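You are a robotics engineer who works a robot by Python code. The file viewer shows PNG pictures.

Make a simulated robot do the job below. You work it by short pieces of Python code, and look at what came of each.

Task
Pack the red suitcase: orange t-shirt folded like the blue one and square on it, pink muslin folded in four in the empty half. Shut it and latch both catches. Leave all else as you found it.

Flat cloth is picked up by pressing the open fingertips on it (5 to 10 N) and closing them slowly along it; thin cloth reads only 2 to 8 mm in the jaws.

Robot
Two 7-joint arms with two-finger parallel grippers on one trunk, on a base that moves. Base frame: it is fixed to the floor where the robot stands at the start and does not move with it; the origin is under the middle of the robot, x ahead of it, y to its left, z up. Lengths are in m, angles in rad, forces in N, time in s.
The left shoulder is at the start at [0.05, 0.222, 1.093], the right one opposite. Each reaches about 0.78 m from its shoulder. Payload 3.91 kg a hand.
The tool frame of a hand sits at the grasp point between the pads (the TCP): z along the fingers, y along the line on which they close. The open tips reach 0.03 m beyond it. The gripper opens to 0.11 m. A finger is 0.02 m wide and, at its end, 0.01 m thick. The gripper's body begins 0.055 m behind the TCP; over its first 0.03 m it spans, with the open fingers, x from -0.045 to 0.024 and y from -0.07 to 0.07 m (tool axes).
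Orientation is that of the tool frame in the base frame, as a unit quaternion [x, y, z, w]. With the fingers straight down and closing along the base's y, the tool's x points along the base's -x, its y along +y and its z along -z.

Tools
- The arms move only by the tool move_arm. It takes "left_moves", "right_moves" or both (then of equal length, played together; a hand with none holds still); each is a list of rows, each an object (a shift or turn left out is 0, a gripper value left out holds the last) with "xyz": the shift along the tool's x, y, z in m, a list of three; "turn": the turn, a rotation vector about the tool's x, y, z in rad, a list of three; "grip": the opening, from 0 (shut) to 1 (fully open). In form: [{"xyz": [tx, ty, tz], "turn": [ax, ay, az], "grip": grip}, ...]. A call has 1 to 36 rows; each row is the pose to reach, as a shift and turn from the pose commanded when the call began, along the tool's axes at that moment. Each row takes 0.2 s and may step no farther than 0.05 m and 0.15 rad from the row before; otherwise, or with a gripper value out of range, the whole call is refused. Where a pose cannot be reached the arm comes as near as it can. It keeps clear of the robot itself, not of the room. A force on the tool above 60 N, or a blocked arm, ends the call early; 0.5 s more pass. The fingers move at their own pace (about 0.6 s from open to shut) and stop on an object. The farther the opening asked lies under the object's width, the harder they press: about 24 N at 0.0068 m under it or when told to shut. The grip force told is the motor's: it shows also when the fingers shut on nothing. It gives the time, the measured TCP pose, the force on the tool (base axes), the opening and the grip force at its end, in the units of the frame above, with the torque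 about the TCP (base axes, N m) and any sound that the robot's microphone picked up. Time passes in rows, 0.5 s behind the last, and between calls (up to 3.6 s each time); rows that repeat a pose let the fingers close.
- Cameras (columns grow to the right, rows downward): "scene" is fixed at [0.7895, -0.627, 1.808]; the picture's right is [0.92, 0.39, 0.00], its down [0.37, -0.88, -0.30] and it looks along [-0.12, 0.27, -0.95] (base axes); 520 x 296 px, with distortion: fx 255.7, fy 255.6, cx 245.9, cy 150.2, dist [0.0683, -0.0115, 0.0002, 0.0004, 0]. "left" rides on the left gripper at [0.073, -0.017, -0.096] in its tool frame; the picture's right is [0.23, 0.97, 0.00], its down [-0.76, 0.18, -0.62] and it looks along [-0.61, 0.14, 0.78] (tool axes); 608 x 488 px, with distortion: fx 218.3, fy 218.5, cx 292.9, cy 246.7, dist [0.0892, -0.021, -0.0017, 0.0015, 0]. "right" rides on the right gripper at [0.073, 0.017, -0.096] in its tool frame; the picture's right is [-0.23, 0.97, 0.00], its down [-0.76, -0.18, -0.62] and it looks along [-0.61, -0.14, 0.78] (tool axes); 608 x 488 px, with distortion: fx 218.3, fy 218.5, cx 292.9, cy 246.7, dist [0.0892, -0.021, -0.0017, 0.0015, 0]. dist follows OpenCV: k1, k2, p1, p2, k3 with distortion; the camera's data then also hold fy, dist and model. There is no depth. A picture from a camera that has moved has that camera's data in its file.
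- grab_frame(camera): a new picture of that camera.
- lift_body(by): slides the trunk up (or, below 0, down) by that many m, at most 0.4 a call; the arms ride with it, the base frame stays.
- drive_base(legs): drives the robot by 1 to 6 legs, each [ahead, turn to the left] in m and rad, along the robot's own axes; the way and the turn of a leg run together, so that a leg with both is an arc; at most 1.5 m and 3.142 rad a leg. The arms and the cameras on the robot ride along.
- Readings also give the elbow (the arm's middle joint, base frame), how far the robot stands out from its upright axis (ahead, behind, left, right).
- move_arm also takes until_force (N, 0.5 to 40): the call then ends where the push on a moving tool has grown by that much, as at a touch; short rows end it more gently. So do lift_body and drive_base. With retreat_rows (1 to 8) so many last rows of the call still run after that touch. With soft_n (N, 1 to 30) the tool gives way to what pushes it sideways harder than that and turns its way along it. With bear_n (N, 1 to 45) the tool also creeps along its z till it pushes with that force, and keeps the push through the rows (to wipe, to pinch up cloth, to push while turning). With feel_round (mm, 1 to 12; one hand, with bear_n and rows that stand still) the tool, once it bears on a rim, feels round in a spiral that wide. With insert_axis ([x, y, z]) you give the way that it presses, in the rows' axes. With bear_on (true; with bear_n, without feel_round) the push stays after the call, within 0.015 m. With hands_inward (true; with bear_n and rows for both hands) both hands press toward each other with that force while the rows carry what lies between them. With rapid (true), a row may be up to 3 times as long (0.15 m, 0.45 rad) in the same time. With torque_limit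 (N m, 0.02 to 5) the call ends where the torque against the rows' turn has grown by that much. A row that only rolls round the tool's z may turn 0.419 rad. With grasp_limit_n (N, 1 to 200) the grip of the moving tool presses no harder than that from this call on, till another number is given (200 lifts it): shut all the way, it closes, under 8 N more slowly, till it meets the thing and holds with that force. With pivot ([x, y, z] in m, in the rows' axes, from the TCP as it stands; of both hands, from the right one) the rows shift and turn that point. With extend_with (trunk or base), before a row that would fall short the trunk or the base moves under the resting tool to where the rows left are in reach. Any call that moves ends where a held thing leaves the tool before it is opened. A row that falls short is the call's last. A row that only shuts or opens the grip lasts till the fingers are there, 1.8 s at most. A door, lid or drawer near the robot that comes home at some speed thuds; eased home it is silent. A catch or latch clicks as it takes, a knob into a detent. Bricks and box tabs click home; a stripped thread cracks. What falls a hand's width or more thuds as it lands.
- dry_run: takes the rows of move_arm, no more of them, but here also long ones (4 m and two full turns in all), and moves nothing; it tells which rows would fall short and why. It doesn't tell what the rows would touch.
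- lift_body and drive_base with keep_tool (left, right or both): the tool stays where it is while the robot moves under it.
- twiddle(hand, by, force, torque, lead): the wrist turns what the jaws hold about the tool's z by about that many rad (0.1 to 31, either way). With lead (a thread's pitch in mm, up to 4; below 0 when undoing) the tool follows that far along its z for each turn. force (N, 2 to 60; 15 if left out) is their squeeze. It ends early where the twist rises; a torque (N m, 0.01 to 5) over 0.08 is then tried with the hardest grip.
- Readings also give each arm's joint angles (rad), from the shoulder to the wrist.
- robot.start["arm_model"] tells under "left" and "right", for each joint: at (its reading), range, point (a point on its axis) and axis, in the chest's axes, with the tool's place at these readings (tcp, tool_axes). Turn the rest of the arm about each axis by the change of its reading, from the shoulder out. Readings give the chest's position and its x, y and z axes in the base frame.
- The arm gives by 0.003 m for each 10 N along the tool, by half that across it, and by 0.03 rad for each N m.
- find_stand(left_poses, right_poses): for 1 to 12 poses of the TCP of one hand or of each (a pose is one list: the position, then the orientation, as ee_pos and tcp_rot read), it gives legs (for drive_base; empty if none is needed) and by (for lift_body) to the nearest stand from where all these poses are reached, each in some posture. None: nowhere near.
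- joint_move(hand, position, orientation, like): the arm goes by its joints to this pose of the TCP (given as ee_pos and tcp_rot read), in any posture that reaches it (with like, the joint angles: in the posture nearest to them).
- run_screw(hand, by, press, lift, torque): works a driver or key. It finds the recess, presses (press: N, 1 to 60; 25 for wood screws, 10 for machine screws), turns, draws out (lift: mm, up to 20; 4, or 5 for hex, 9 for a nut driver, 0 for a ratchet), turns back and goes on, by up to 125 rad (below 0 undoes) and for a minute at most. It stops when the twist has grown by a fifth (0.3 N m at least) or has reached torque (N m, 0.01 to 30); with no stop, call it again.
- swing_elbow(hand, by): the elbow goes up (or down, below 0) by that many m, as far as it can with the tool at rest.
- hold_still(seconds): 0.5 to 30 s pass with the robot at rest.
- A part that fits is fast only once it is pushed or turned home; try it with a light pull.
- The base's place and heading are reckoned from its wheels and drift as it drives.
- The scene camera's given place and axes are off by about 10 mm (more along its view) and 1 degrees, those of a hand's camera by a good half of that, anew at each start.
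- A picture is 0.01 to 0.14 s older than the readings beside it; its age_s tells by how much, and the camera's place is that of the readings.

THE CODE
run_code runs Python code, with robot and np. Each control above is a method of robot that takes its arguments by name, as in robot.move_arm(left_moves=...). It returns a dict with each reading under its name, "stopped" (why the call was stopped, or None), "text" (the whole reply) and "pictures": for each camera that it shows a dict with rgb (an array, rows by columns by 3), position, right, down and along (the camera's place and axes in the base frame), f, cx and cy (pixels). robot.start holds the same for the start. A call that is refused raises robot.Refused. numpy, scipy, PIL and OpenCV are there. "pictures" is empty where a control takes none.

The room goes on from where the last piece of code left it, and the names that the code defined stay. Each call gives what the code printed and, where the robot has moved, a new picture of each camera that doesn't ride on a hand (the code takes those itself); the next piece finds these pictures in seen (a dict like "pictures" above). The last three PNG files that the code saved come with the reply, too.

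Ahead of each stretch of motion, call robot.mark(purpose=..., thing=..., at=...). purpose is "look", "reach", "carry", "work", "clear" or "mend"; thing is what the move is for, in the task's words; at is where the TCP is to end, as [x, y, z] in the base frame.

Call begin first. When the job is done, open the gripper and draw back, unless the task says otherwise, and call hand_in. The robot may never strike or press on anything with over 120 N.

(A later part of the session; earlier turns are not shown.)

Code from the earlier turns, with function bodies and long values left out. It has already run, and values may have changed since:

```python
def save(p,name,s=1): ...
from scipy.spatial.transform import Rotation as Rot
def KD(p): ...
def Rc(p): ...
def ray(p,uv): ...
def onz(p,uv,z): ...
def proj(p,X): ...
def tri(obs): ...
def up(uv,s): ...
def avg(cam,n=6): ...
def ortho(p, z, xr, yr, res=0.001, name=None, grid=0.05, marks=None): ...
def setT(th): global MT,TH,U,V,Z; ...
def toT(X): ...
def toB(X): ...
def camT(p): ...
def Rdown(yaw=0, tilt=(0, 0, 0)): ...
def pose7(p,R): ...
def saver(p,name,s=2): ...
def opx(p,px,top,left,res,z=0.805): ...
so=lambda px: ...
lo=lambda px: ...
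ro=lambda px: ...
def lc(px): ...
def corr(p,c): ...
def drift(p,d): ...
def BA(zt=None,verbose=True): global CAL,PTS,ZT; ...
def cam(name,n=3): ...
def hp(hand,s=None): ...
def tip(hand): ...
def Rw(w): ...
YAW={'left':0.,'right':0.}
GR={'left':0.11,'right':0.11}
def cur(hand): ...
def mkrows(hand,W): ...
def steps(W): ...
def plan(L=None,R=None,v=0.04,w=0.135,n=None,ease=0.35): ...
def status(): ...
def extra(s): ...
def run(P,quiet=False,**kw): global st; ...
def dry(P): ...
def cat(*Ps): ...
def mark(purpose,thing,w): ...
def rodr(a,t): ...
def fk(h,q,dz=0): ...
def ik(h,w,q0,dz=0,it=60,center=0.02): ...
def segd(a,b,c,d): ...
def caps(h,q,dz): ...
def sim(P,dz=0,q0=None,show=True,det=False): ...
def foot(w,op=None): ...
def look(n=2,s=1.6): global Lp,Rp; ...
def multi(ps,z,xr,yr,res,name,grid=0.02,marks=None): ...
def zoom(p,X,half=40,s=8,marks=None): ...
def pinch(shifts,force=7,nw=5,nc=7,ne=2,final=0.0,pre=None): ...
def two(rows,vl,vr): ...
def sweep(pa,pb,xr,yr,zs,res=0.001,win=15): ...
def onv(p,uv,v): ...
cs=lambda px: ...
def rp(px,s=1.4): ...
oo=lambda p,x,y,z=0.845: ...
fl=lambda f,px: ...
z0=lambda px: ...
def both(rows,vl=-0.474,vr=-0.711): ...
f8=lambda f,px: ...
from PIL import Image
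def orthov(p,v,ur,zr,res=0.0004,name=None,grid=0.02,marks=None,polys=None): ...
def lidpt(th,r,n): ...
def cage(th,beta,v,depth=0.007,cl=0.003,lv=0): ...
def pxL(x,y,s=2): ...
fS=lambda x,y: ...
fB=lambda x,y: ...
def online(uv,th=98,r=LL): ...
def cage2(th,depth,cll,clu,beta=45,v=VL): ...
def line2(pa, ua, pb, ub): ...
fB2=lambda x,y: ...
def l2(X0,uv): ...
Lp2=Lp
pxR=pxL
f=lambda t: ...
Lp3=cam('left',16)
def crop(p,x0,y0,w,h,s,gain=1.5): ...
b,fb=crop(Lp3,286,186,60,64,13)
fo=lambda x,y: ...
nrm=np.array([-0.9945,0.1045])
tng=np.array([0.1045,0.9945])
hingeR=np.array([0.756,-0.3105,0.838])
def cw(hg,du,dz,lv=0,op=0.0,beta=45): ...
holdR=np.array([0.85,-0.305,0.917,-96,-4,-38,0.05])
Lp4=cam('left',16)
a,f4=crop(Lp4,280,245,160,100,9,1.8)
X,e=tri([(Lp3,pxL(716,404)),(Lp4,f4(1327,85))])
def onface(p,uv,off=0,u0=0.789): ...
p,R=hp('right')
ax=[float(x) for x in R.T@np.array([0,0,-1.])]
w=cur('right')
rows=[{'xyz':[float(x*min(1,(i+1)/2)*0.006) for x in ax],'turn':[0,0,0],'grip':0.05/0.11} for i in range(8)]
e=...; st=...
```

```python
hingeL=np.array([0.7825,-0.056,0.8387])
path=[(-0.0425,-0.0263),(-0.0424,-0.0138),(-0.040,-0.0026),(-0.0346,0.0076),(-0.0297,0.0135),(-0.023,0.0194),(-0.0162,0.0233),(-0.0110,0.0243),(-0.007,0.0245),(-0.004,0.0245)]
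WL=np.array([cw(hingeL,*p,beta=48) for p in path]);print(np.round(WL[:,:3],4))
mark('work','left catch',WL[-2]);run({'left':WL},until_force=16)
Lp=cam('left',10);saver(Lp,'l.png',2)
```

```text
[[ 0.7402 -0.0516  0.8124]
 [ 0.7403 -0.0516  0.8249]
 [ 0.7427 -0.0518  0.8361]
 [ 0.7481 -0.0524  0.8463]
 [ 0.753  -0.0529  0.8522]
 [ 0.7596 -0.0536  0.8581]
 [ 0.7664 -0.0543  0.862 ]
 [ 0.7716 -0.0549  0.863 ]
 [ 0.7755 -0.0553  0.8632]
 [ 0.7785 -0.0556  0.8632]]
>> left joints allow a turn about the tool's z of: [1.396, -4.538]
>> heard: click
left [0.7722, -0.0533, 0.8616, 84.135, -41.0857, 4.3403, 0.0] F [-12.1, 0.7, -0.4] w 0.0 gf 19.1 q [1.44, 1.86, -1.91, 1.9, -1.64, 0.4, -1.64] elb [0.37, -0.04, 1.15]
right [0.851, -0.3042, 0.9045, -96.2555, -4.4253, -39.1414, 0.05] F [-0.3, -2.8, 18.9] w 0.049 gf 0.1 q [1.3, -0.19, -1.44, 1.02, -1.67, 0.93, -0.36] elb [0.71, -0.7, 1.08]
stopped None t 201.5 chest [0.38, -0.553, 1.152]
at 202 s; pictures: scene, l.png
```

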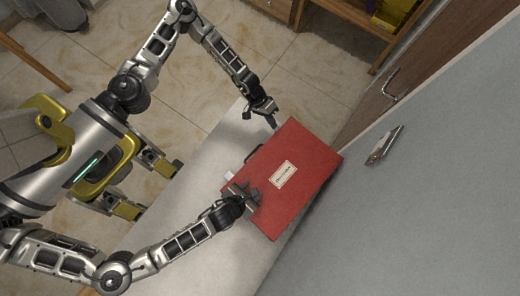

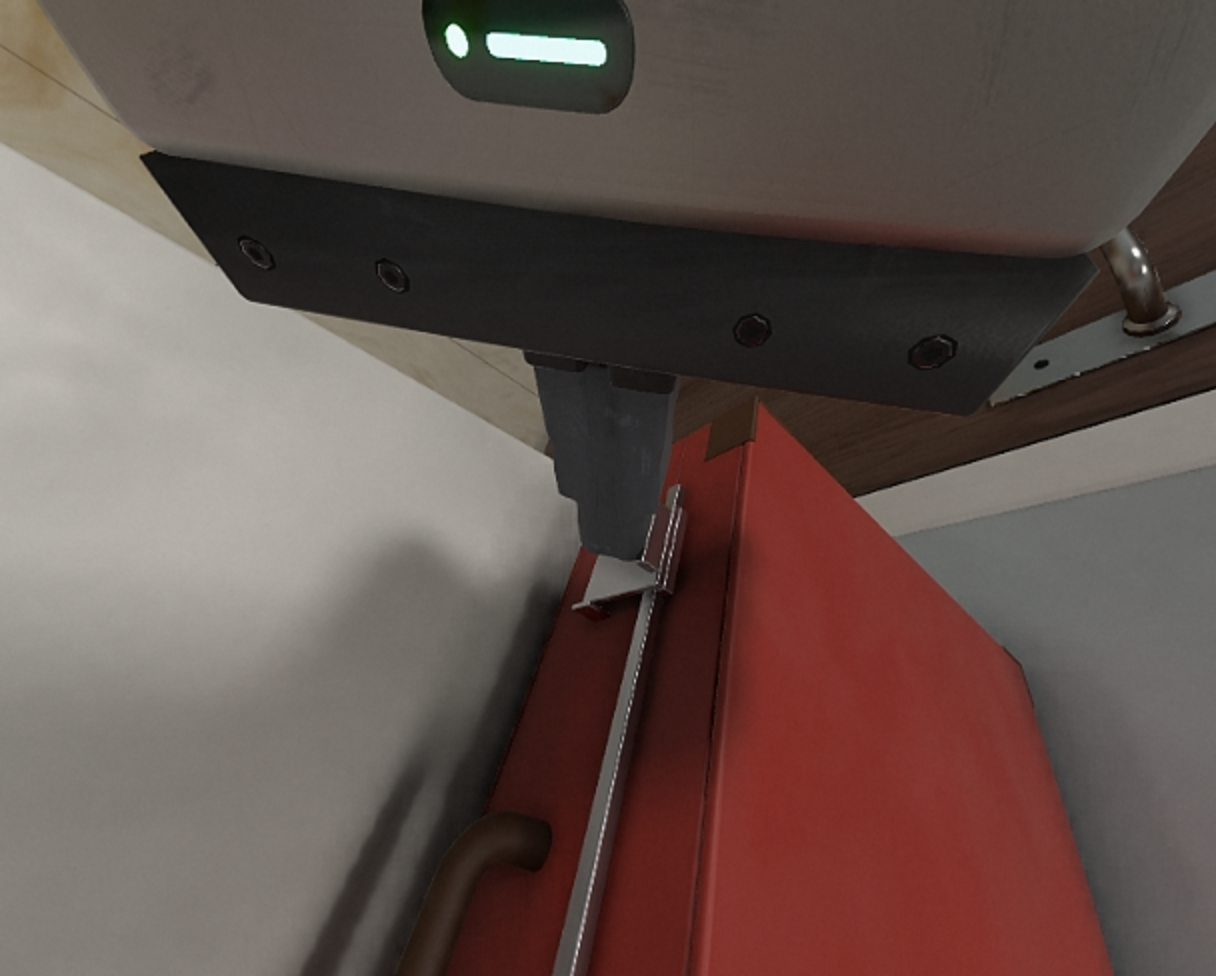

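```python
def wofR(tip,R,yawref,op):
    a=-R[:,2];ax=np.cross([0,0,1],a);s_=np.linalg.norm(ax);rv=ax/s_*np.arctan2(s_,a[2])
    Y=Rot.from_rotvec(rv).as_matrix().T@R@np.diag([-1.,1,-1]);y=np.degrees(np.arctan2(Y[1,0],Y[0,0]));y+=360*np.round((yawref-y)/360)
    return np.r_[tip,y,np.degrees(rv[1]),-np.degrees(rv[0]),op]
def cwR(du,dz,gam=12,beta=48):
    w=cw(hingeR,du,dz,beta=beta);w[3]=-96;R=Rw(w)
    for s in(1,-1):
        R2=R@Rot.from_rotvec([0,s*np.radians(gam),0]).as_matrix()
        if R2[1,2]>=R[1,2]:break
    return wofR(w[:3],R2,-96,0.0)
hingeR=np.r_[hingeL[:2]-0.26*tng,0.8387];print(hingeR)
preR=cwR(-0.056,-0.021);print(preR)
cl=cur('left');cr=cur('right')
holdL=np.array([0.84,-0.18,0.913,84,-15,12,0.0])
Lw=[cl+[-0.012,0,0.012,0,1,0,0],[0.765,-0.075,0.925,84,-34,6,0],[0.81,-0.14,0.935,84,-21,10,0],holdL]
Rw_=[cr+[-0.008,-0.003,0.018,0,-3,1,-0.004],[0.76,-0.312,0.93,-97,-25,-27,0.025],[0.70,-0.308,0.875,preR[3],-38,-14,0.005],preR]
P=plan(L=Lw,R=Rw_,v=0.035);q=sim(P);dry(P)
WR=np.array([cwR(*p) for p in path]);sim({'left':np.tile(holdL,(len(WR),1)),'right':WR},q0=q)
dry({'left':np.vstack([P['left'],np.tile(holdL,(len(WR),1))]),'right':np.vstack([P['right'],WR])})
print(np.round(P['left'],3));print(np.round(P['right'],3))
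```

```text
[ 0.7553 -0.3146  0.8387]
[  0.6996  -0.3087   0.8177 -91.3793 -42.4821  -8.7394   0.    ]
N 9 {'left': (0.0, 0), 'right': (0.027, 8)} gap 0.085 4 {'left': [1.32, 1.38, -1.39, 1.76, -1.53, 1.2, -1.31], 'right': [0.97, -0.38, -1.79, 1.49, -2.84, 1.57, 0.35]}
9 rows: right hand would fall short: row 7, 8, 9 (row 7: the arm would meet the robot's body; short by 0.027 m and 0.087 rad; no clear posture reaches the last pose from here; it does with the tool turned by [0.175, 0.14, 0.14] rad about the base axes; with extend_with the robot looks for a place from which the rows are in reach)
N 10 {'left': (0.0, 9), 'right': (0.1005, 1)} gap 0.114 9 {'left': [1.28, 1.38, -1.34, 1.76, -1.54, 1.21, -1.3], 'right': [1.02, -0.38, -1.65, 1.45, -2.84, 1.6, 0.21]}
19 rows: right hand would fall short: row 7, 8, 9, 10, 11, 12, 13, 14, 15, 16, 17, 18, 19 (row 7: the arm would meet the robot's body; short by 0.027 m and 0.087 rad; no clear posture reaches the last pose from here; it does with the tool turned by [0.175, 0.14, 0.14] rad about the base axes; with extend_with the robot looks for a place from which the rows are in reach)
[[  0.762  -0.053   0.87   84.135 -40.371   4.34    0.   ]
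 [  0.761  -0.057   0.895  84.097 -38.289   4.623   0.   ]
 [  0.763  -0.065   0.914  84.033 -36.365   5.247   0.   ]
 [  0.765  -0.076   0.926  84.    -33.662   6.097   0.   ]
 [  0.777  -0.095   0.931  84.    -29.522   7.333   0.   ]
 [  0.795  -0.12    0.934  84.    -24.688   8.829   0.   ]
 [  0.815  -0.146   0.934  84.    -19.965  10.336   0.   ]
 [  0.832  -0.17    0.921  84.    -16.396  11.519   0.   ]
 [  0.84   -0.18    0.913  84.    -15.     12.      0.   ]]
[[  0.846  -0.307   0.92  -96.256  -6.576 -38.465   0.047]
 [  0.818  -0.31    0.927 -96.466 -13.386 -35.084   0.039]
 [  0.787  -0.311   0.929 -96.817 -19.528 -31.091   0.032]
 [  0.757  -0.312   0.93  -96.976 -25.579 -26.528   0.024]
 [  0.73   -0.311   0.918 -95.165 -30.62  -21.901   0.016]
 [  0.708  -0.309   0.896 -92.498 -34.976 -17.344   0.009]
 [  0.7    -0.308   0.868 -91.379 -38.85  -13.052   0.004]
 [  0.7    -0.308   0.834 -91.379 -41.58   -9.894   0.001]
 [  0.7    -0.309   0.818 -91.379 -42.482  -8.739   0.   ]]
at 202 s; pictures: scene
```

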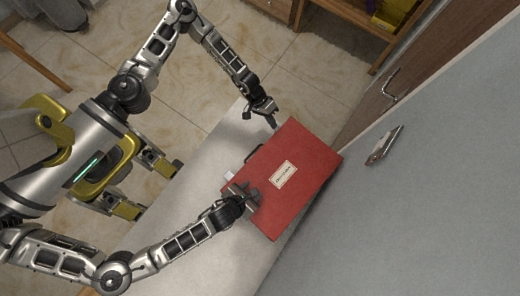

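```python
def cwR(du,dz,psi=35,beta=46):
    s=np.radians(psi);w=cw(hingeR,du-0.01*np.sin(s)+0.0078-0.0105*np.sin(np.radians(beta))*np.cos(s),dz,beta=beta);w[3]=-96
    w[:2]+=0.006*tng
    R=Rot.from_rotvec([0,0,s]).as_matrix()@Rw(w)
    return wofR(w[:3],R,-96+psi,0.0)
for psi in(30,38,45):
    preR=cwR(-0.056,-0.021,psi);print(np.round(preR,3))
    m=lambda f,pos,op:np.r_[pos,cr[3:6]+(preR[3:6]-cr[3:6])*f,op]
    Rw_=[m(0.08,cr[:3]+[-0.008,-0.003,0.018],0.046),m(0.55,[0.76,-0.315,0.93],0.025),m(0.9,[0.698,-0.312,0.875],0.005),preR]
    P=plan(L=Lw,R=Rw_,v=0.035);q=sim(P)
    WR=np.array([cwR(*p,psi) for p in path]);sim({'left':np.tile(holdL,(len(WR),1)),'right':WR},q0=q)
    dry({'left':np.vstack([P['left'],np.tile(holdL,(len(WR),1))]),'right':np.vstack([P['right'],WR])})
```

```text
[  0.697  -0.302   0.818 -66.    -40.195 -17.897   0.   ]
N 10 {'left': (0.0, 0), 'right': (0.0099, 9)} gap 0.096 6 {'left': [1.31, 1.38, -1.37, 1.76, -1.53, 1.2, -1.31], 'right': [1.01, -0.38, -1.82, 1.5, -2.84, 1.47, 0.01]}
N 10 {'left': (0.0, 9), 'right': (0.0064, 0)} gap 0.098 9 {'left': [1.27, 1.38, -1.33, 1.76, -1.54, 1.21, -1.3], 'right': [1.2, -0.38, -1.76, 1.46, -2.68, 1.44, -0.02]}
20 rows: right hand would fall short: row 9, 10, 11, 12, 13, 14, 15 (row 9: the arm would meet the robot's body; short by 0.021 m and 0.035 rad; another posture of the arm reaches the last pose; with extend_with the robot looks for a place from which the rows are in reach)
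[  0.696  -0.302   0.818 -58.    -37.313 -23.317   0.   ]
N 10 {'left': (0.0, 0), 'right': (0.0001, 9)} gap 0.108 7 {'left': [1.31, 1.38, -1.37, 1.76, -1.53, 1.2, -1.31], 'right': [1.11, -0.38, -1.89, 1.52, -2.77, 1.37, 0.01]}
N 10 {'left': (0.0, 9), 'right': (0.0001, 1)} gap 0.1 9 {'left': [1.27, 1.38, -1.33, 1.76, -1.54, 1.21, -1.3], 'right': [1.39, -0.36, -1.89, 1.53, -2.53, 1.25, 0.04]}
20 rows: every row is in reach
[  0.696  -0.302   0.818 -51.    -34.193 -27.69    0.   ]
N 10 {'left': (0.0, 0), 'right': (0.0001, 9)} gap 0.12 7 {'left': [1.3, 1.38, -1.37, 1.76, -1.53, 1.2, -1.31], 'right': [1.28, -0.38, -2.0, 1.57, -2.66, 1.21, 0.07]}
N 10 {'left': (0.0, 9), 'right': (0.0001, 0)} gap 0.1 9 {'left': [1.27, 1.38, -1.33, 1.76, -1.54, 1.21, -1.3], 'right': [1.39, -0.3, -1.88, 1.57, -2.54, 1.15, -0.06]}
20 rows: every row is in reach
at 202 s; pictures: scene
```

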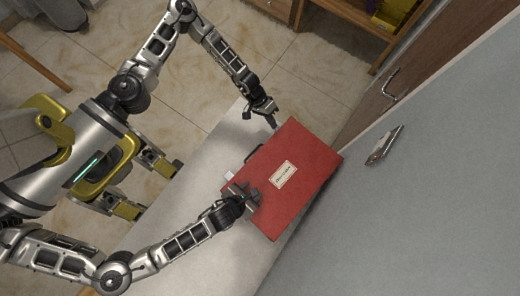

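```python
def runref(P,ref,**kw):
    # rows taken from the commanded pose, where that differs from the measured one under load
    global st
    mv={}
    for h,W in P.items():
        if h in ref:R0_=Rw(ref[h]);p0=ref[h][:3]-0.03*R0_[:,2]
        else:p0,R0_=hp(h)
        mv[h+'_moves']=[{'xyz':[float(x) for x in R0_.T@(w[:3]-0.03*Rw(w)[:,2]-p0)],'turn':[float(x) for x in Rot.from_matrix(R0_.T@Rw(w)).as_rotvec()],'grip':float(np.clip(w[6]/0.11,0,1))} for w in W]
    st=robot.move_arm(**mv,**kw)
    for h,W in P.items():YAW[h]=W[-1][3];GR[h]=W[-1][6]
    extra(st);status()
psi,be=42,44
preR=cwR(-0.056,-0.019,psi,be)
m=lambda f,pos,op:np.r_[pos,cr[3:6]+(preR[3:6]-cr[3:6])*f,op]
Lw=[cl+[-0.020,0.002,0.012,0,0,0,0],[0.760,-0.075,0.925,84,-34,6,0],[0.81,-0.14,0.935,84,-21,10,0],holdL]
Rw_=[m(0.08,cr[:3]+[-0.008,-0.003,0.018],0.046),m(0.55,[0.76,-0.315,0.932],0.025),m(0.9,[0.696,-0.310,0.878],0.003),preR]
P=plan(L=Lw,R=Rw_,v=0.032);print(np.round(P['left'][:3],3));sim(P)
refR=holdR.copy();refR[2]=0.900
mark('reach','right catch',preR);runref(P,{'left':WL[-1],'right':refR})
look(10,2)
```

```text
[[  0.758  -0.052   0.868  84.135 -41.086   4.34    0.   ]
 [  0.753  -0.052   0.884  84.124 -40.761   4.411   0.   ]
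 [  0.754  -0.057   0.9    84.081 -39.351   4.726   0.   ]]
N 11 {'left': (0.0, 0), 'right': (0.0001, 10)} gap 0.11 7 {'left': [1.28, 1.38, -1.34, 1.76, -1.54, 1.2, -1.3], 'right': [1.21, -0.38, -1.97, 1.57, -2.74, 1.29, 0.08]}
>> left joints allow a turn about the tool's z of: [1.571, -4.189]
>> right joints allow a turn about the tool's z of: [2.967, -3.142]
left [0.8405, -0.1787, 0.9122, 84.2458, -14.968, 11.9114, 0.0] F [0.1, -1.4, 0.5] w 0.0 gf 18.8 q [1.46, 1.39, -1.55, 1.77, -1.51, 1.17, -1.3] elb [0.51, -0.04, 1.14]
right [0.6955, -0.3024, 0.8123, -53.5838, -37.2148, -27.1398, 0.0] F [-1.1, -3.1, 0.7] w 0.0 gf 18.4 q [1.26, -0.41, -2.04, 1.56, -2.71, 1.26, 0.16] elb [0.68, -0.64, 1.06]
stopped None t 204.2 chest [0.382, -0.552, 1.151]
at 204 s; pictures: scene, l.png, r.png
```

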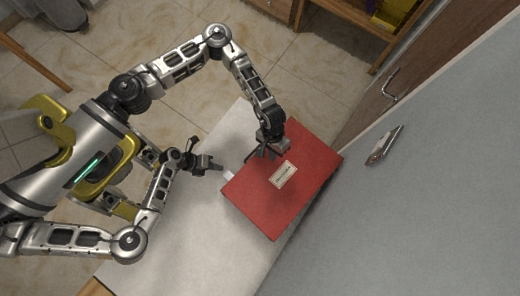

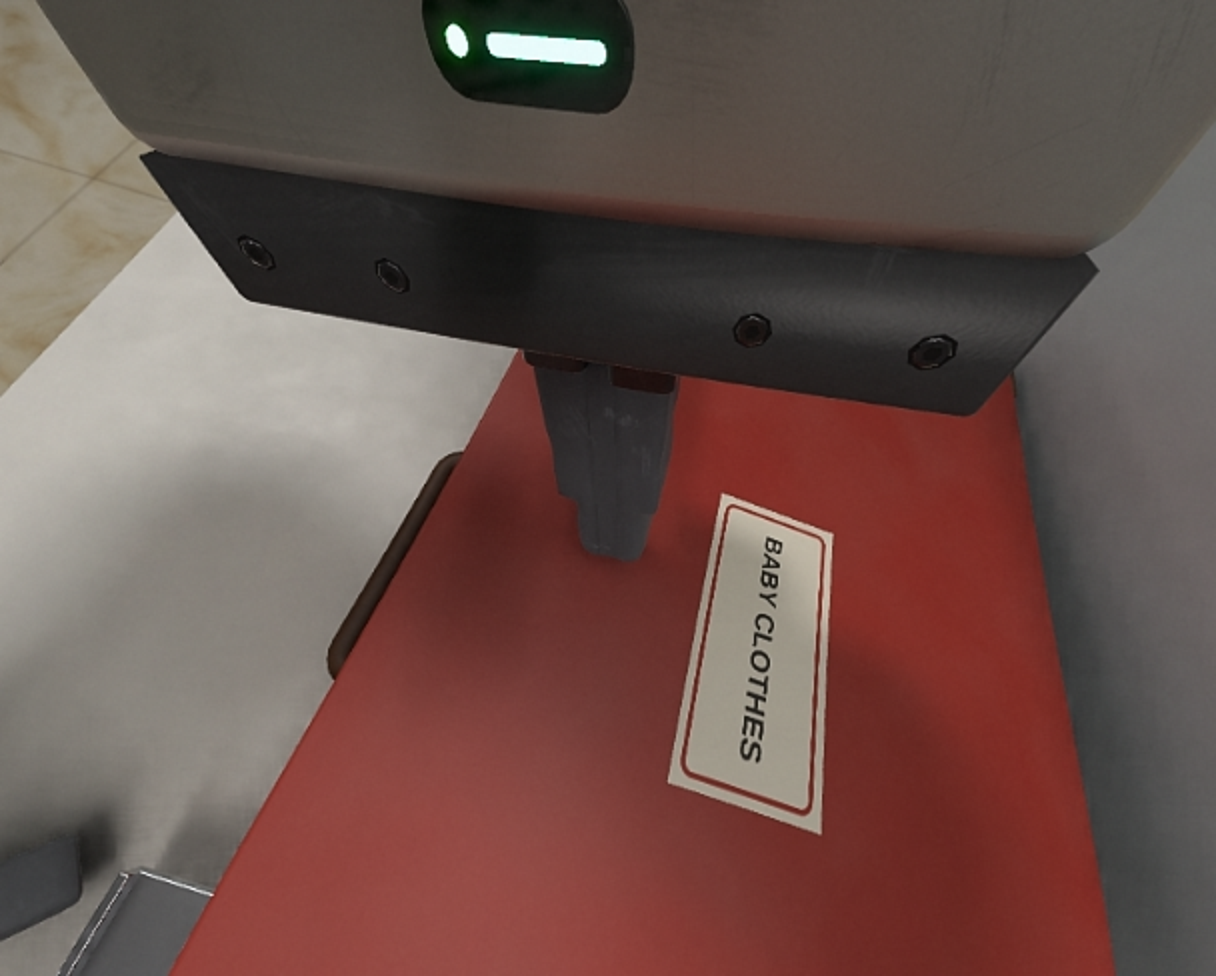

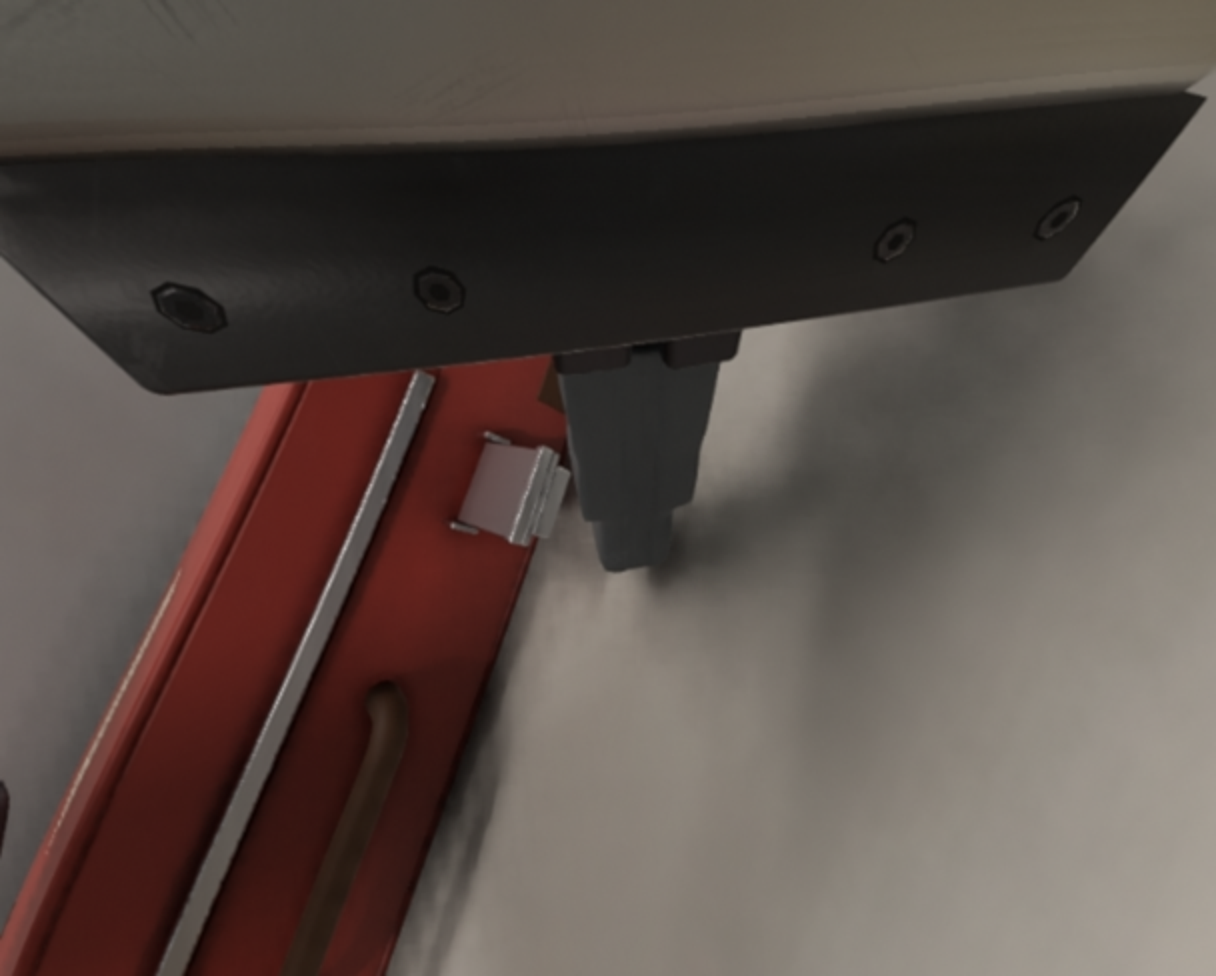

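```python
Rp5=cam('right',14);Lp5=cam('left',10)
a,f5=crop(Rp5,215,205,130,90,10,1.7);b,g5=crop(Lp5,0,400,130,88,10,1.5)
Image.fromarray(np.vstack([a,b])).save('a.png')
for nm,p,z in[('brk +v top out',pxR(453,524),0.8435),('brk -v top out',pxR(486,434),0.8435),('hook +v',pxR(510,540),0.839),('hook -v',pxR(540,446),0.839),('lip +v',pxR(549,539),0.829),('lip -v',pxR(569,471),0.829),('bottom',pxR(535,545),0.802),('bottom',pxR(388,972),0.802)]:print(nm,np.round(onz(Rp5,p,z),4))
print('hook +v',tri([(Rp5,pxR(510,540)),(Lp5,pxL(124,875))]))
print('tips by left cam',np.round(onz(Lp5,pxL(124,875),0.839),4))
p,R=hp('left');ax=[float(x) for x in R.T@np.array([0,0,-1.])]
w=cur('left');w[2]=0.903
mark('work','lid of the red suitcase',w)
rows=[{'xyz':[float(x*min(1,(i+1)/2)*0.006) for x in ax],'turn':[0,0,0],'grip':0.0} for i in range(7)]
st=robot.move_arm(left_moves=rows,bear_n=18,bear_on=True,insert_axis=ax);extra(st);status()
```

```text
brk +v top out [ 0.7619 -0.2973  0.8435]
brk -v top out [ 0.7579 -0.334   0.8435]
hook +v [ 0.7246 -0.2952  0.839 ]
hook -v [ 0.7224 -0.3281  0.839 ]
lip +v [ 0.7178 -0.2983  0.829 ]
lip -v [ 0.7165 -0.3222  0.829 ]
bottom [ 0.769  -0.2972  0.802 ]
bottom [ 0.7871 -0.1339  0.802 ]
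hook +v (array([ 0.7198, -0.2936,  0.8412]), [array([ 0. , -2.4]), array([ 1.7, -3.3])])
tips by left cam [ 0.7188 -0.2928  0.839 ]
>> left joints allow a turn about the tool's z of: [1.571, -4.189]
left [0.8404, -0.1787, 0.9003, 84.1508, -15.6847, 11.7922, 0.0] F [-3.8, 0.3, 17.5] w 0.0 gf 19.0 q [1.43, 1.39, -1.56, 1.77, -1.52, 1.12, -1.31] elb [0.51, -0.04, 1.14]
right [0.6948, -0.303, 0.8131, -53.86, -37.3019, -27.1472, 0.0] F [-0.7, -2.5, -0.6] w 0.0 gf 18.8 q [1.26, -0.41, -2.03, 1.56, -2.71, 1.26, 0.16] elb [0.68, -0.64, 1.06]
stopped None t 205.7 chest [0.381, -0.553, 1.151]
at 206 s; pictures: scene, a.png
```

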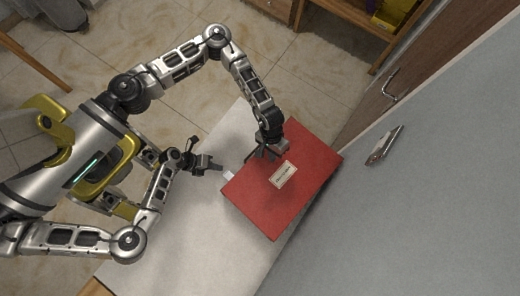

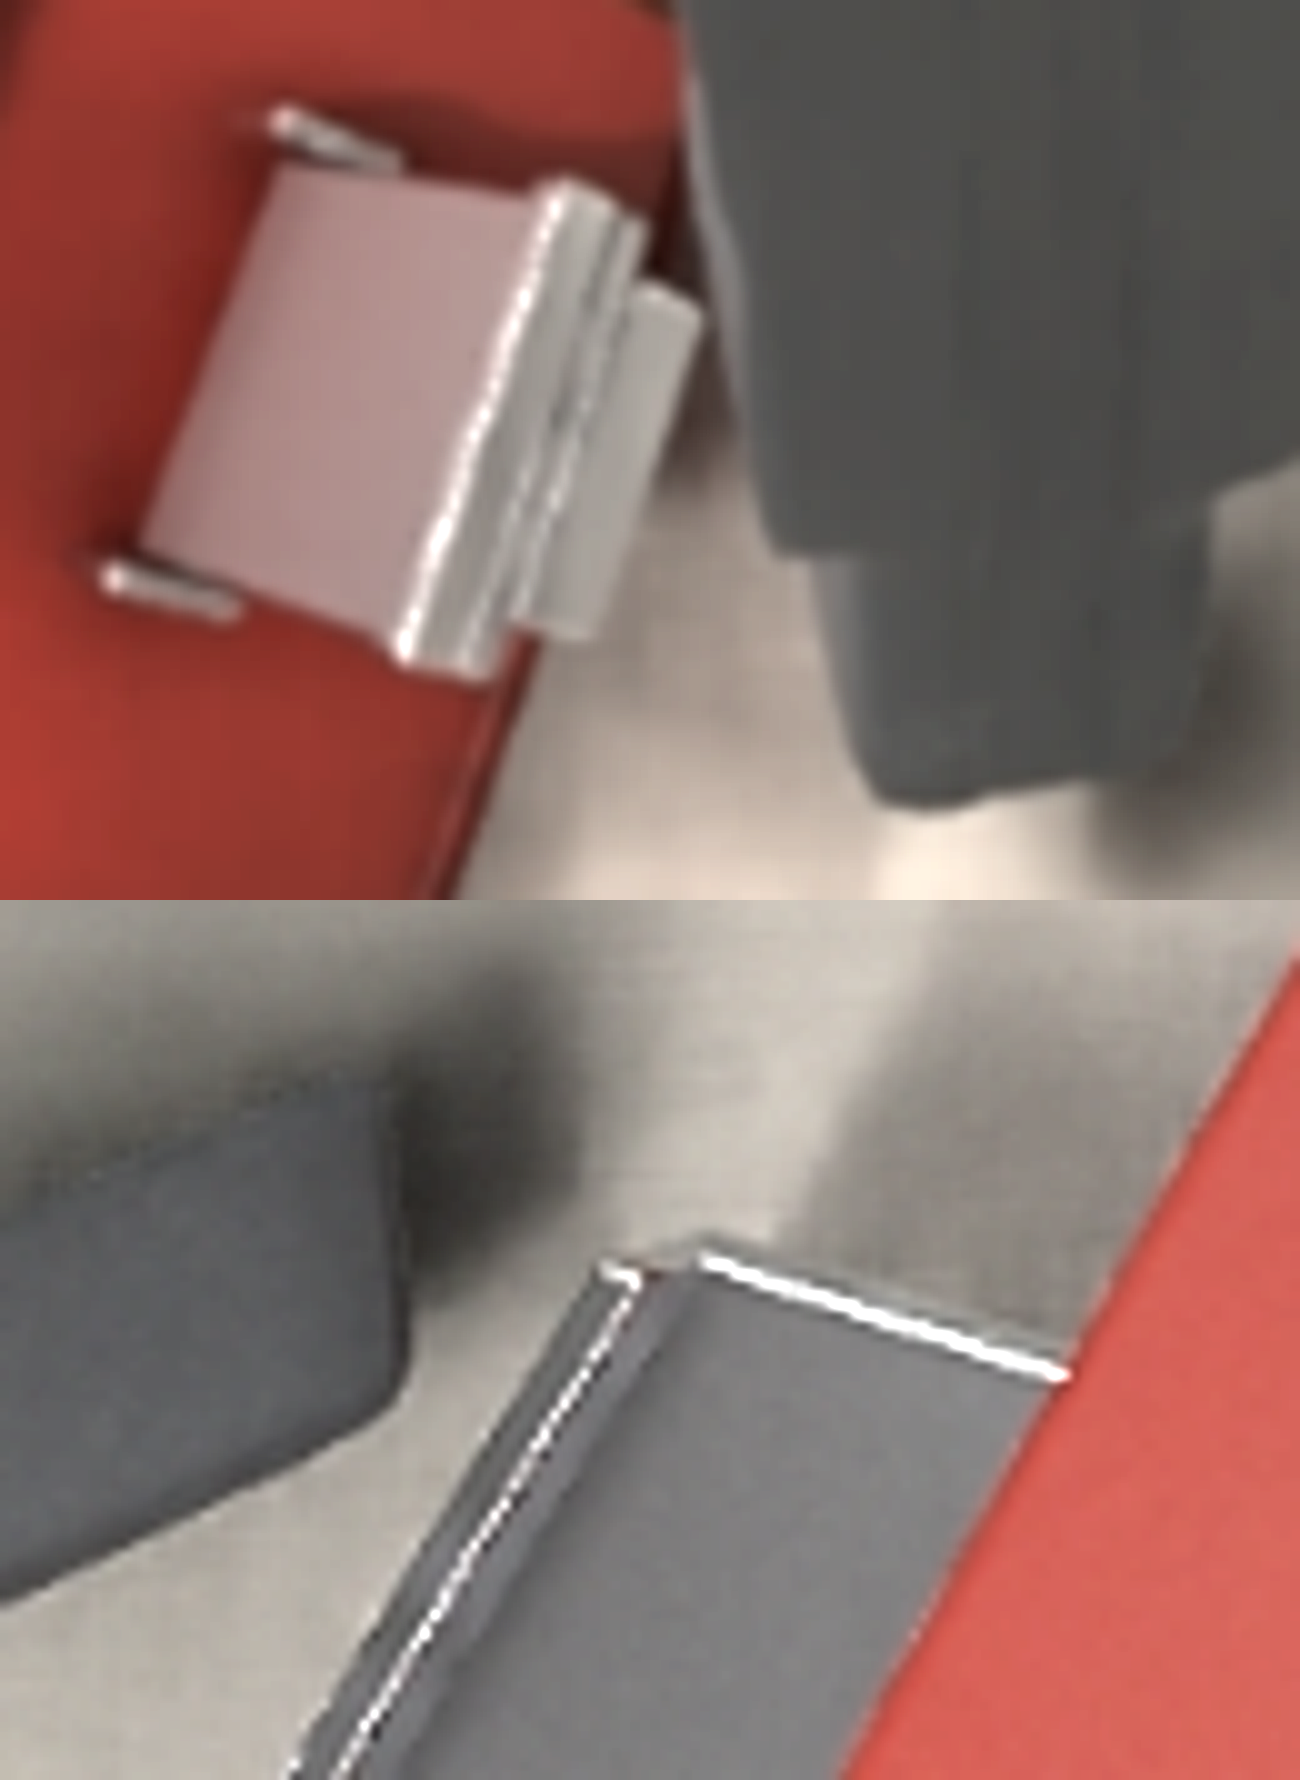

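```python
hingeR=np.array([0.7565,-0.3155,0.8387])
pathR=[(-0.0425,-0.0255)]+path[1:]
WR=np.array([cwR(*p,psi,be) for p in pathR]);print(np.round(WR[:,:3],4))
mark('work','right catch',WR[-2]);run({'right':WR},until_force=16)
look(10,2)
```

```text
[[ 0.7106 -0.3046  0.8132]
 [ 0.7107 -0.3047  0.8249]
 [ 0.7131 -0.3049  0.8361]
 [ 0.7184 -0.3055  0.8463]
 [ 0.7233 -0.306   0.8522]
 [ 0.73   -0.3067  0.8581]
 [ 0.7367 -0.3074  0.862 ]
 [ 0.7419 -0.3079  0.863 ]
 [ 0.7459 -0.3084  0.8632]
 [ 0.7489 -0.3087  0.8632]]
>> right joints allow a turn about the tool's z of: [3.316, -3.142]
>> heard: click
left [0.8418, -0.1785, 0.9004, 84.2177, -16.0256, 11.7667, 0.0] F [0.3, 0.7, 16.4] w 0.0 gf 18.6 q [1.43, 1.38, -1.56, 1.76, -1.53, 1.12, -1.31] elb [0.51, -0.04, 1.14]
right [0.7425, -0.3084, 0.8636, -53.8247, -36.4134, -27.2, 0.0] F [-13.2, -4.5, -2.3] w 0.0 gf 18.2 q [1.4, -0.32, -1.9, 1.59, -2.58, 1.2, 0.02] elb [0.7, -0.67, 1.1]
stopped None t 209.7 chest [0.381, -0.553, 1.151]
at 210 s; pictures: scene, l.png, r.png
```

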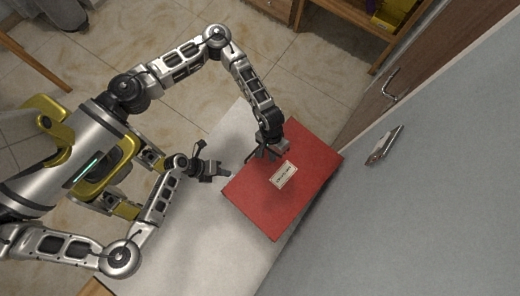

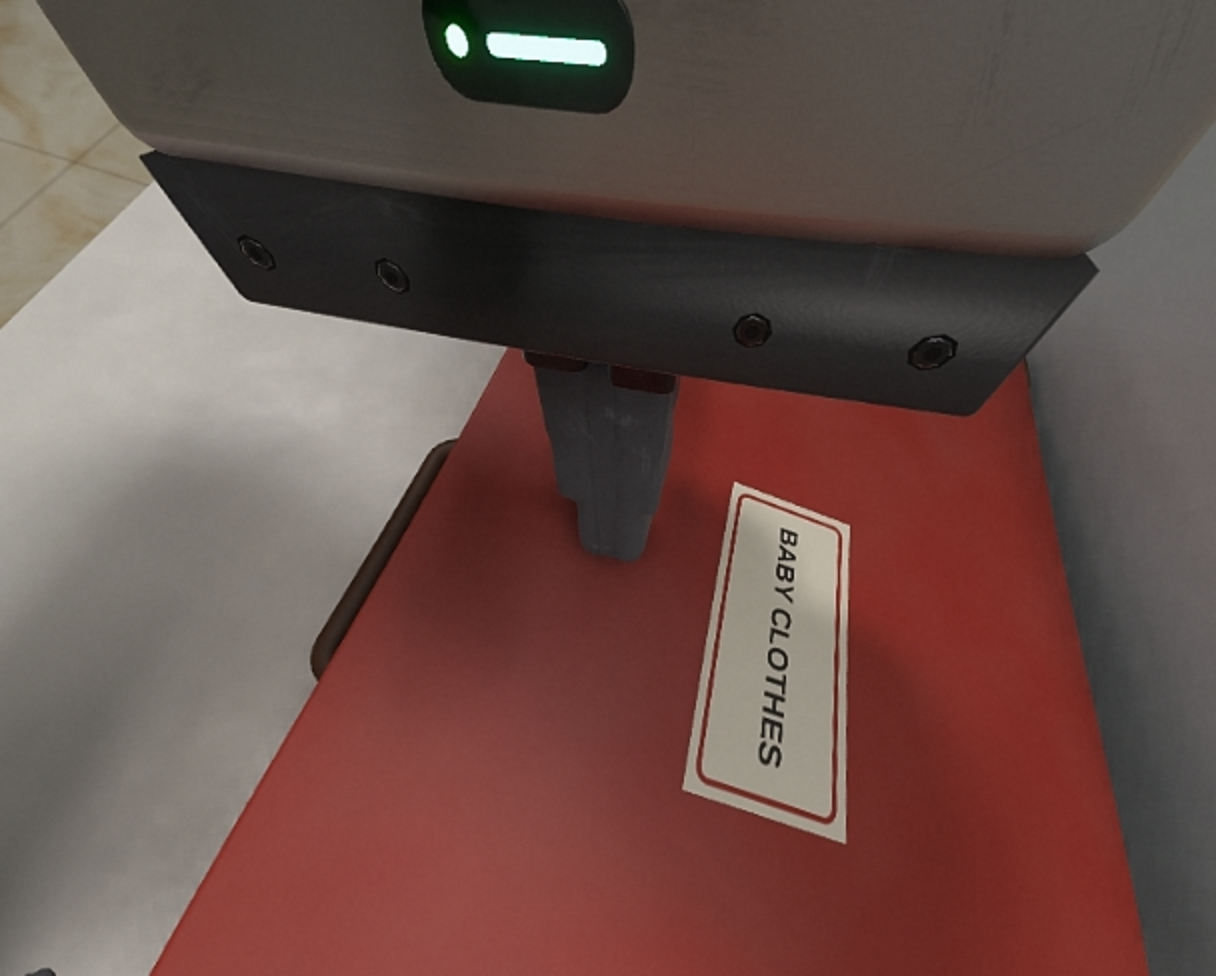

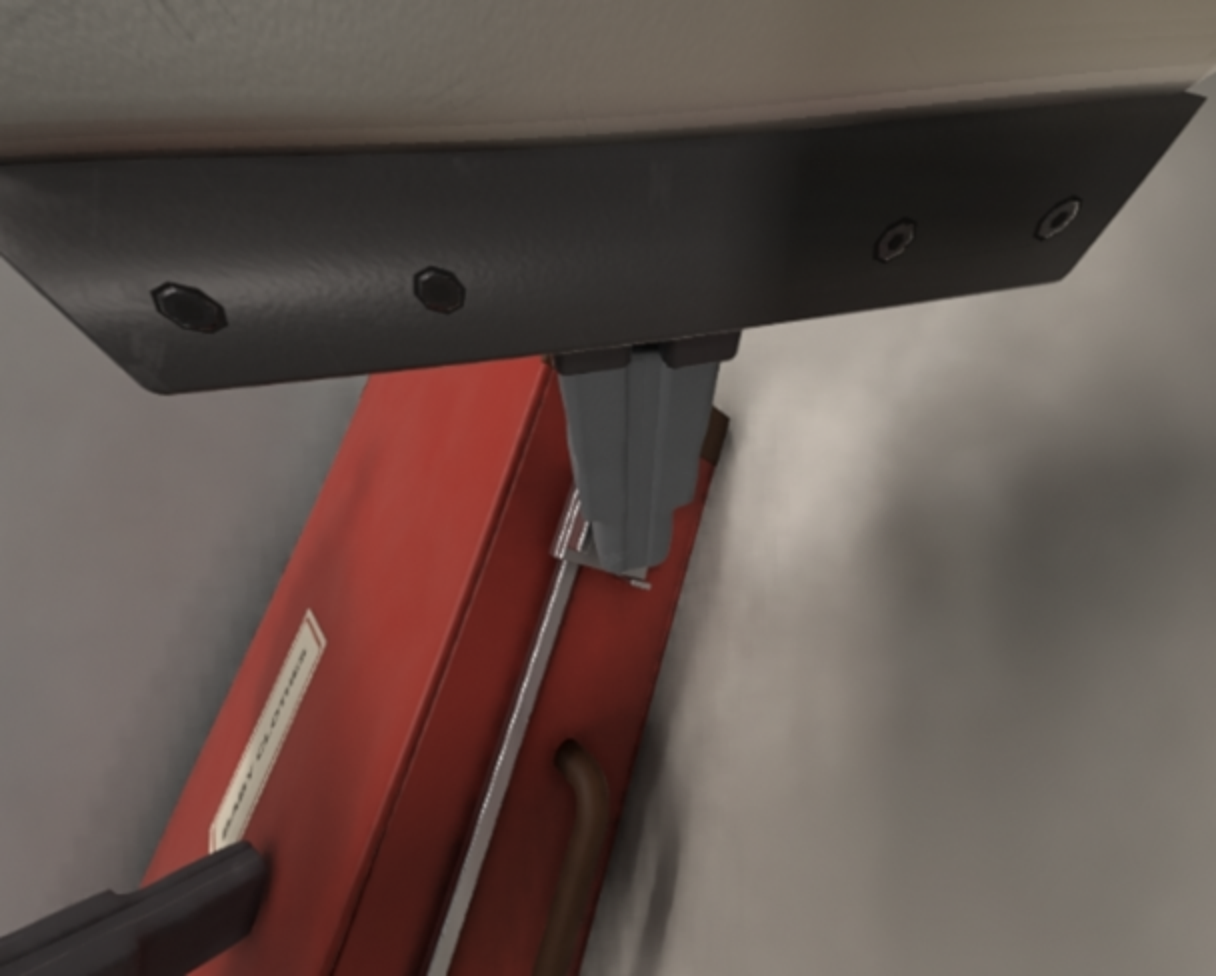

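```python
Rp6=cam('right',10);Lp6=cam('left',10)
print('root R',tri([(Rp5,pxR(382,690)),(Rp6,pxR(568,747))]))
print('root R on face',onface(Rp5,pxR(382,690),0,0.794),onface(Rp6,pxR(568,747),0,0.794))
print('root L on face',onface(Lp3,pxL(617,603)),onface(Lp2,pxL(543,604),0,0.787))
ortho(Lp3,0.835,(0.72,0.80),(-0.27,-0.10),0.0002,'a.png',0.01)
ortho(Lp6,0.835,(0.72,0.80),(-0.27,-0.10),0.0002,'b.png',0.01)
ortho(Rp6,0.835,(0.72,0.80),(-0.27,-0.10),0.0002,'c.png',0.01)
Image.fromarray(np.vstack([np.array(Image.open(n)) for n in('a.png','b.png','c.png')])).save('a.png')
```

```text
root R (array([ 0.7709, -0.2366,  0.845 ]), [array([-0.2,  0.4]), array([ 0.1, -0.5])])
root R on face [ 0.7748 -0.2352  0.8437] [ 0.7748 -0.2351  0.8415]
root L on face [ 0.7802 -0.1353  0.8414] [ 0.7784 -0.1335  0.8359]
at 210 s; pictures: b.png, c.png, a.png
```

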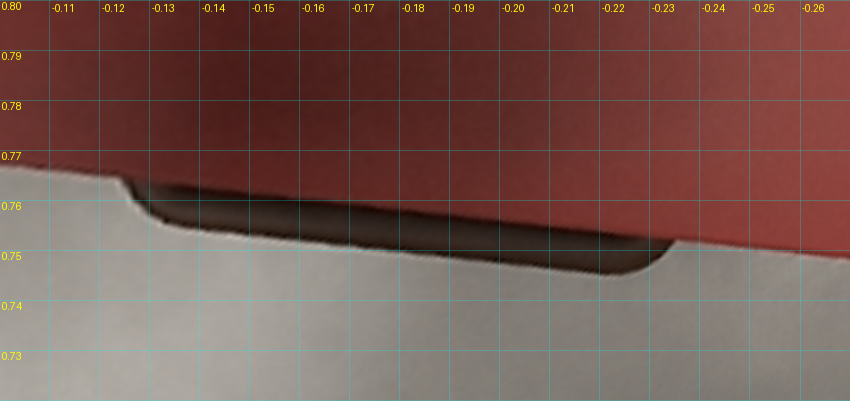

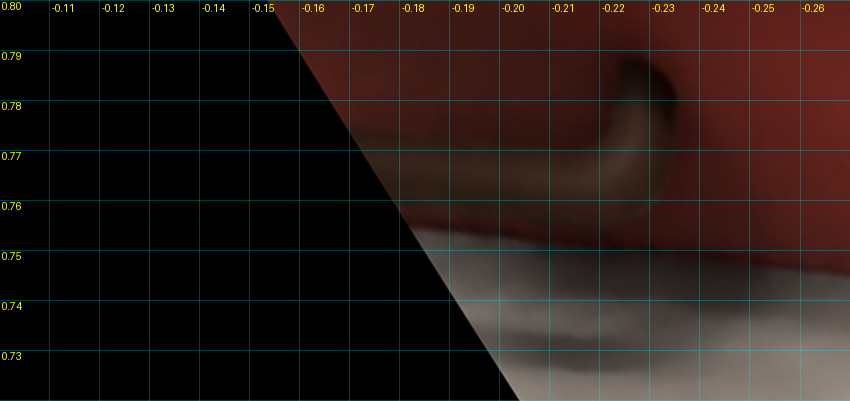

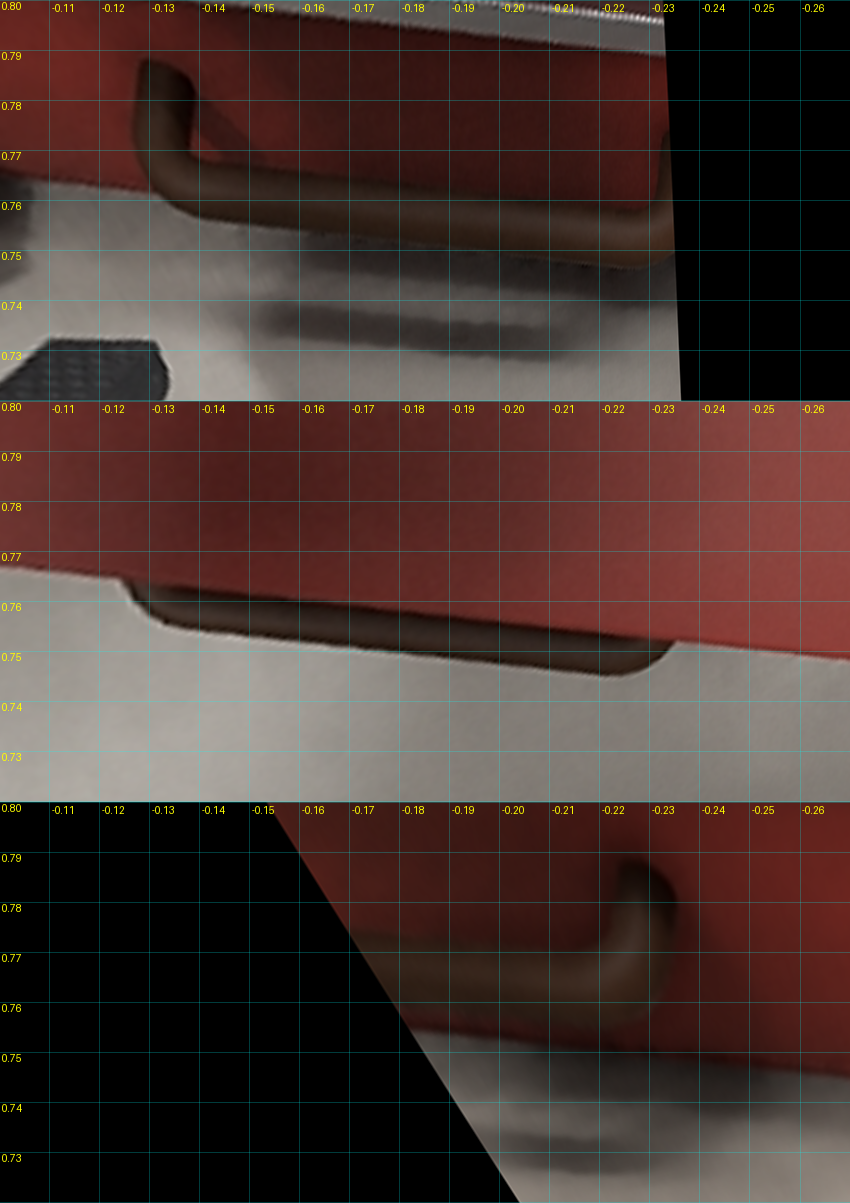

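```python
bar=np.array([0.7566,-0.165,0.838])
def hw(a,op,b=0.0,beta=45):
    s,c_=np.sin(np.radians(beta)),np.cos(np.radians(beta))
    return cw(bar,a*c_+b*s,-a*s+b*c_,op=op,beta=beta)
cl=cur('left');cr=cur('right')
preH=hw(-0.018,0.021,-0.001)
Lw=[cl+[-0.003,0,0.014,0,0,0,0],[0.80,-0.172,0.935,84,-24,9,0.012],[0.742,-0.164,0.915,84,-37,6,0.021],preH]
endR=np.array([0.655,-0.53,0.97,-80,-22,-52,0.06])
Rw_=[cr+[-0.026,-0.016,0.010,0,0,0,0],[0.685,-0.40,0.905,-62,-32,-36,0.02],[0.662,-0.49,0.952,-75,-25,-47,0.05],endR]
P=plan(L=Lw,R=Rw_,v=0.035);q=sim(P);dry(P);print(np.round(P['left'],3));print(np.round(P['right'][:3],3))
G=hw(0.007,0.0);Gend=G.copy();Gend[:2]=[0.7238-0.02+0.005,-0.174];Gend[3]=91;Gend[4:6]=[-45,-0.8]
sim({'left':np.linspace(G,Gend,5)},q0=q)
```

```text
N 10 {'left': (0.0002, 9), 'right': (0.0345, 9)} gap 0.112 0 {'left': [1.44, 1.87, -2.09, 2.27, -2.73, 0.43, -0.58], 'right': [1.86, 0.68, -2.17, 2.49, -2.84, 0.46, 0.81]}
10 rows: right hand would fall short: row 8, 9, 10 (row 8: joint 4 at its end (1 is at the shoulder); short by 0.028 m and 0.087 rad; the last pose is in reach with the trunk moved by -0.2 m; with extend_with the robot looks for a place from which the rows are in reach)
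[[  0.841  -0.179   0.908  84.218 -16.026  11.767   0.   ]
 [  0.834  -0.178   0.921  84.192 -16.645  11.532   0.001]
 [  0.82   -0.175   0.93   84.083 -19.647  10.434   0.006]
 [  0.803  -0.172   0.935  84.003 -23.331   9.199   0.011]
 [  0.784  -0.17    0.934  84.    -26.914   8.218   0.015]
 [  0.762  -0.167   0.929  84.    -30.83    7.285   0.018]
 [  0.744  -0.164   0.92   84.    -35.163   6.361   0.021]
 [  0.742  -0.164   0.898  84.    -39.991   5.454   0.021]
 [  0.743  -0.164   0.866  84.    -43.307   4.914   0.021]
 [  0.743  -0.164   0.85   84.    -44.753   4.702   0.021]]
[[  0.728  -0.315   0.868 -53.825 -36.413 -27.2     0.   ]
 [  0.707  -0.338   0.88  -54.463 -36.069 -27.924   0.002]
 [  0.696  -0.366   0.891 -57.551 -34.401 -31.354   0.009]]
N 5 {'left': (0.0002, 3)} gap 0.238 4 {'left': [1.87, 2.09, -2.53, 2.38, -2.84, 0.61, -0.65]}
at 210 s; pictures: scene
```

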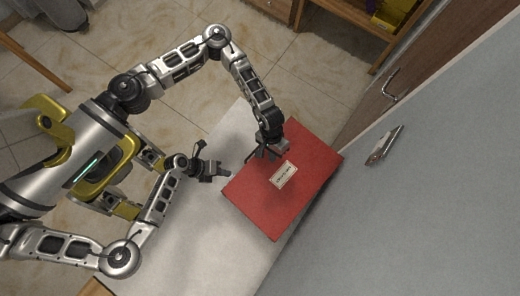

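```python
endR=np.array([0.735,-0.54,0.975,-78,-12,-50,0.06])
Rw_=[cr+[-0.026,-0.016,0.010,0,0,0,0],[0.70,-0.40,0.91,-62,-29,-35,0.02],[0.715,-0.49,0.955,-73,-18,-45,0.05],endR]
P=plan(L=Lw,R=Rw_,v=0.035);q=sim(P)
T=np.linspace(G,Gend,5)
dry({'left':np.vstack([P['left'],T]),'right':np.vstack([P['right'],np.tile(endR,(5,1))])})
```

```text
N 10 {'left': (0.0002, 9), 'right': (0.0001, 4)} gap 0.112 0 {'left': [1.44, 1.87, -2.09, 2.27, -2.73, 0.43, -0.58], 'right': [1.5, 0.85, -1.65, 2.29, -1.83, 0.61, -0.27]}
15 rows: every row is in reach
at 210 s; pictures: scene
```

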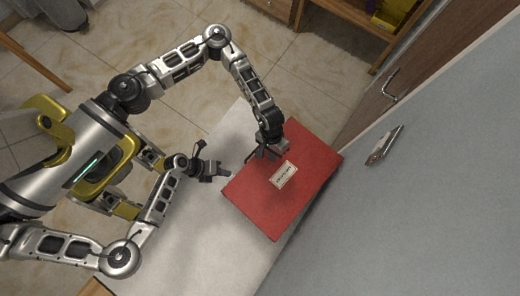

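```python
refL=holdL.copy();refL[2]=0.893
mark('mend','handle of the red suitcase',preH);runref(P,{'left':refL,'right':WR[-1]})
look(10,2)
```

```text
>> left joints allow a turn about the tool's z of: [2.443, -4.363]
>> right joints allow a turn about the tool's z of: [3.316, -4.014]
left [0.7442, -0.1633, 0.8475, 83.9654, -44.9387, 4.9961, 0.021] F [0.3, -0.2, 1.3] w 0.0219 gf 0.2 q [1.53, 1.89, -2.17, 2.27, -2.7, 0.43, -0.63] elb [0.36, -0.04, 1.14]
right [0.7363, -0.54, 0.9753, -77.9872, -11.7542, -49.8283, 0.06] F [-1.3, -0.6, -2.0] w 0.0591 gf 0.1 q [1.56, 0.85, -1.72, 2.29, -1.82, 0.57, -0.26] elb [0.64, -0.99, 1.15]
stopped None t 212.1 chest [0.382, -0.552, 1.152]
at 212 s; pictures: scene, l.png, r.png
```

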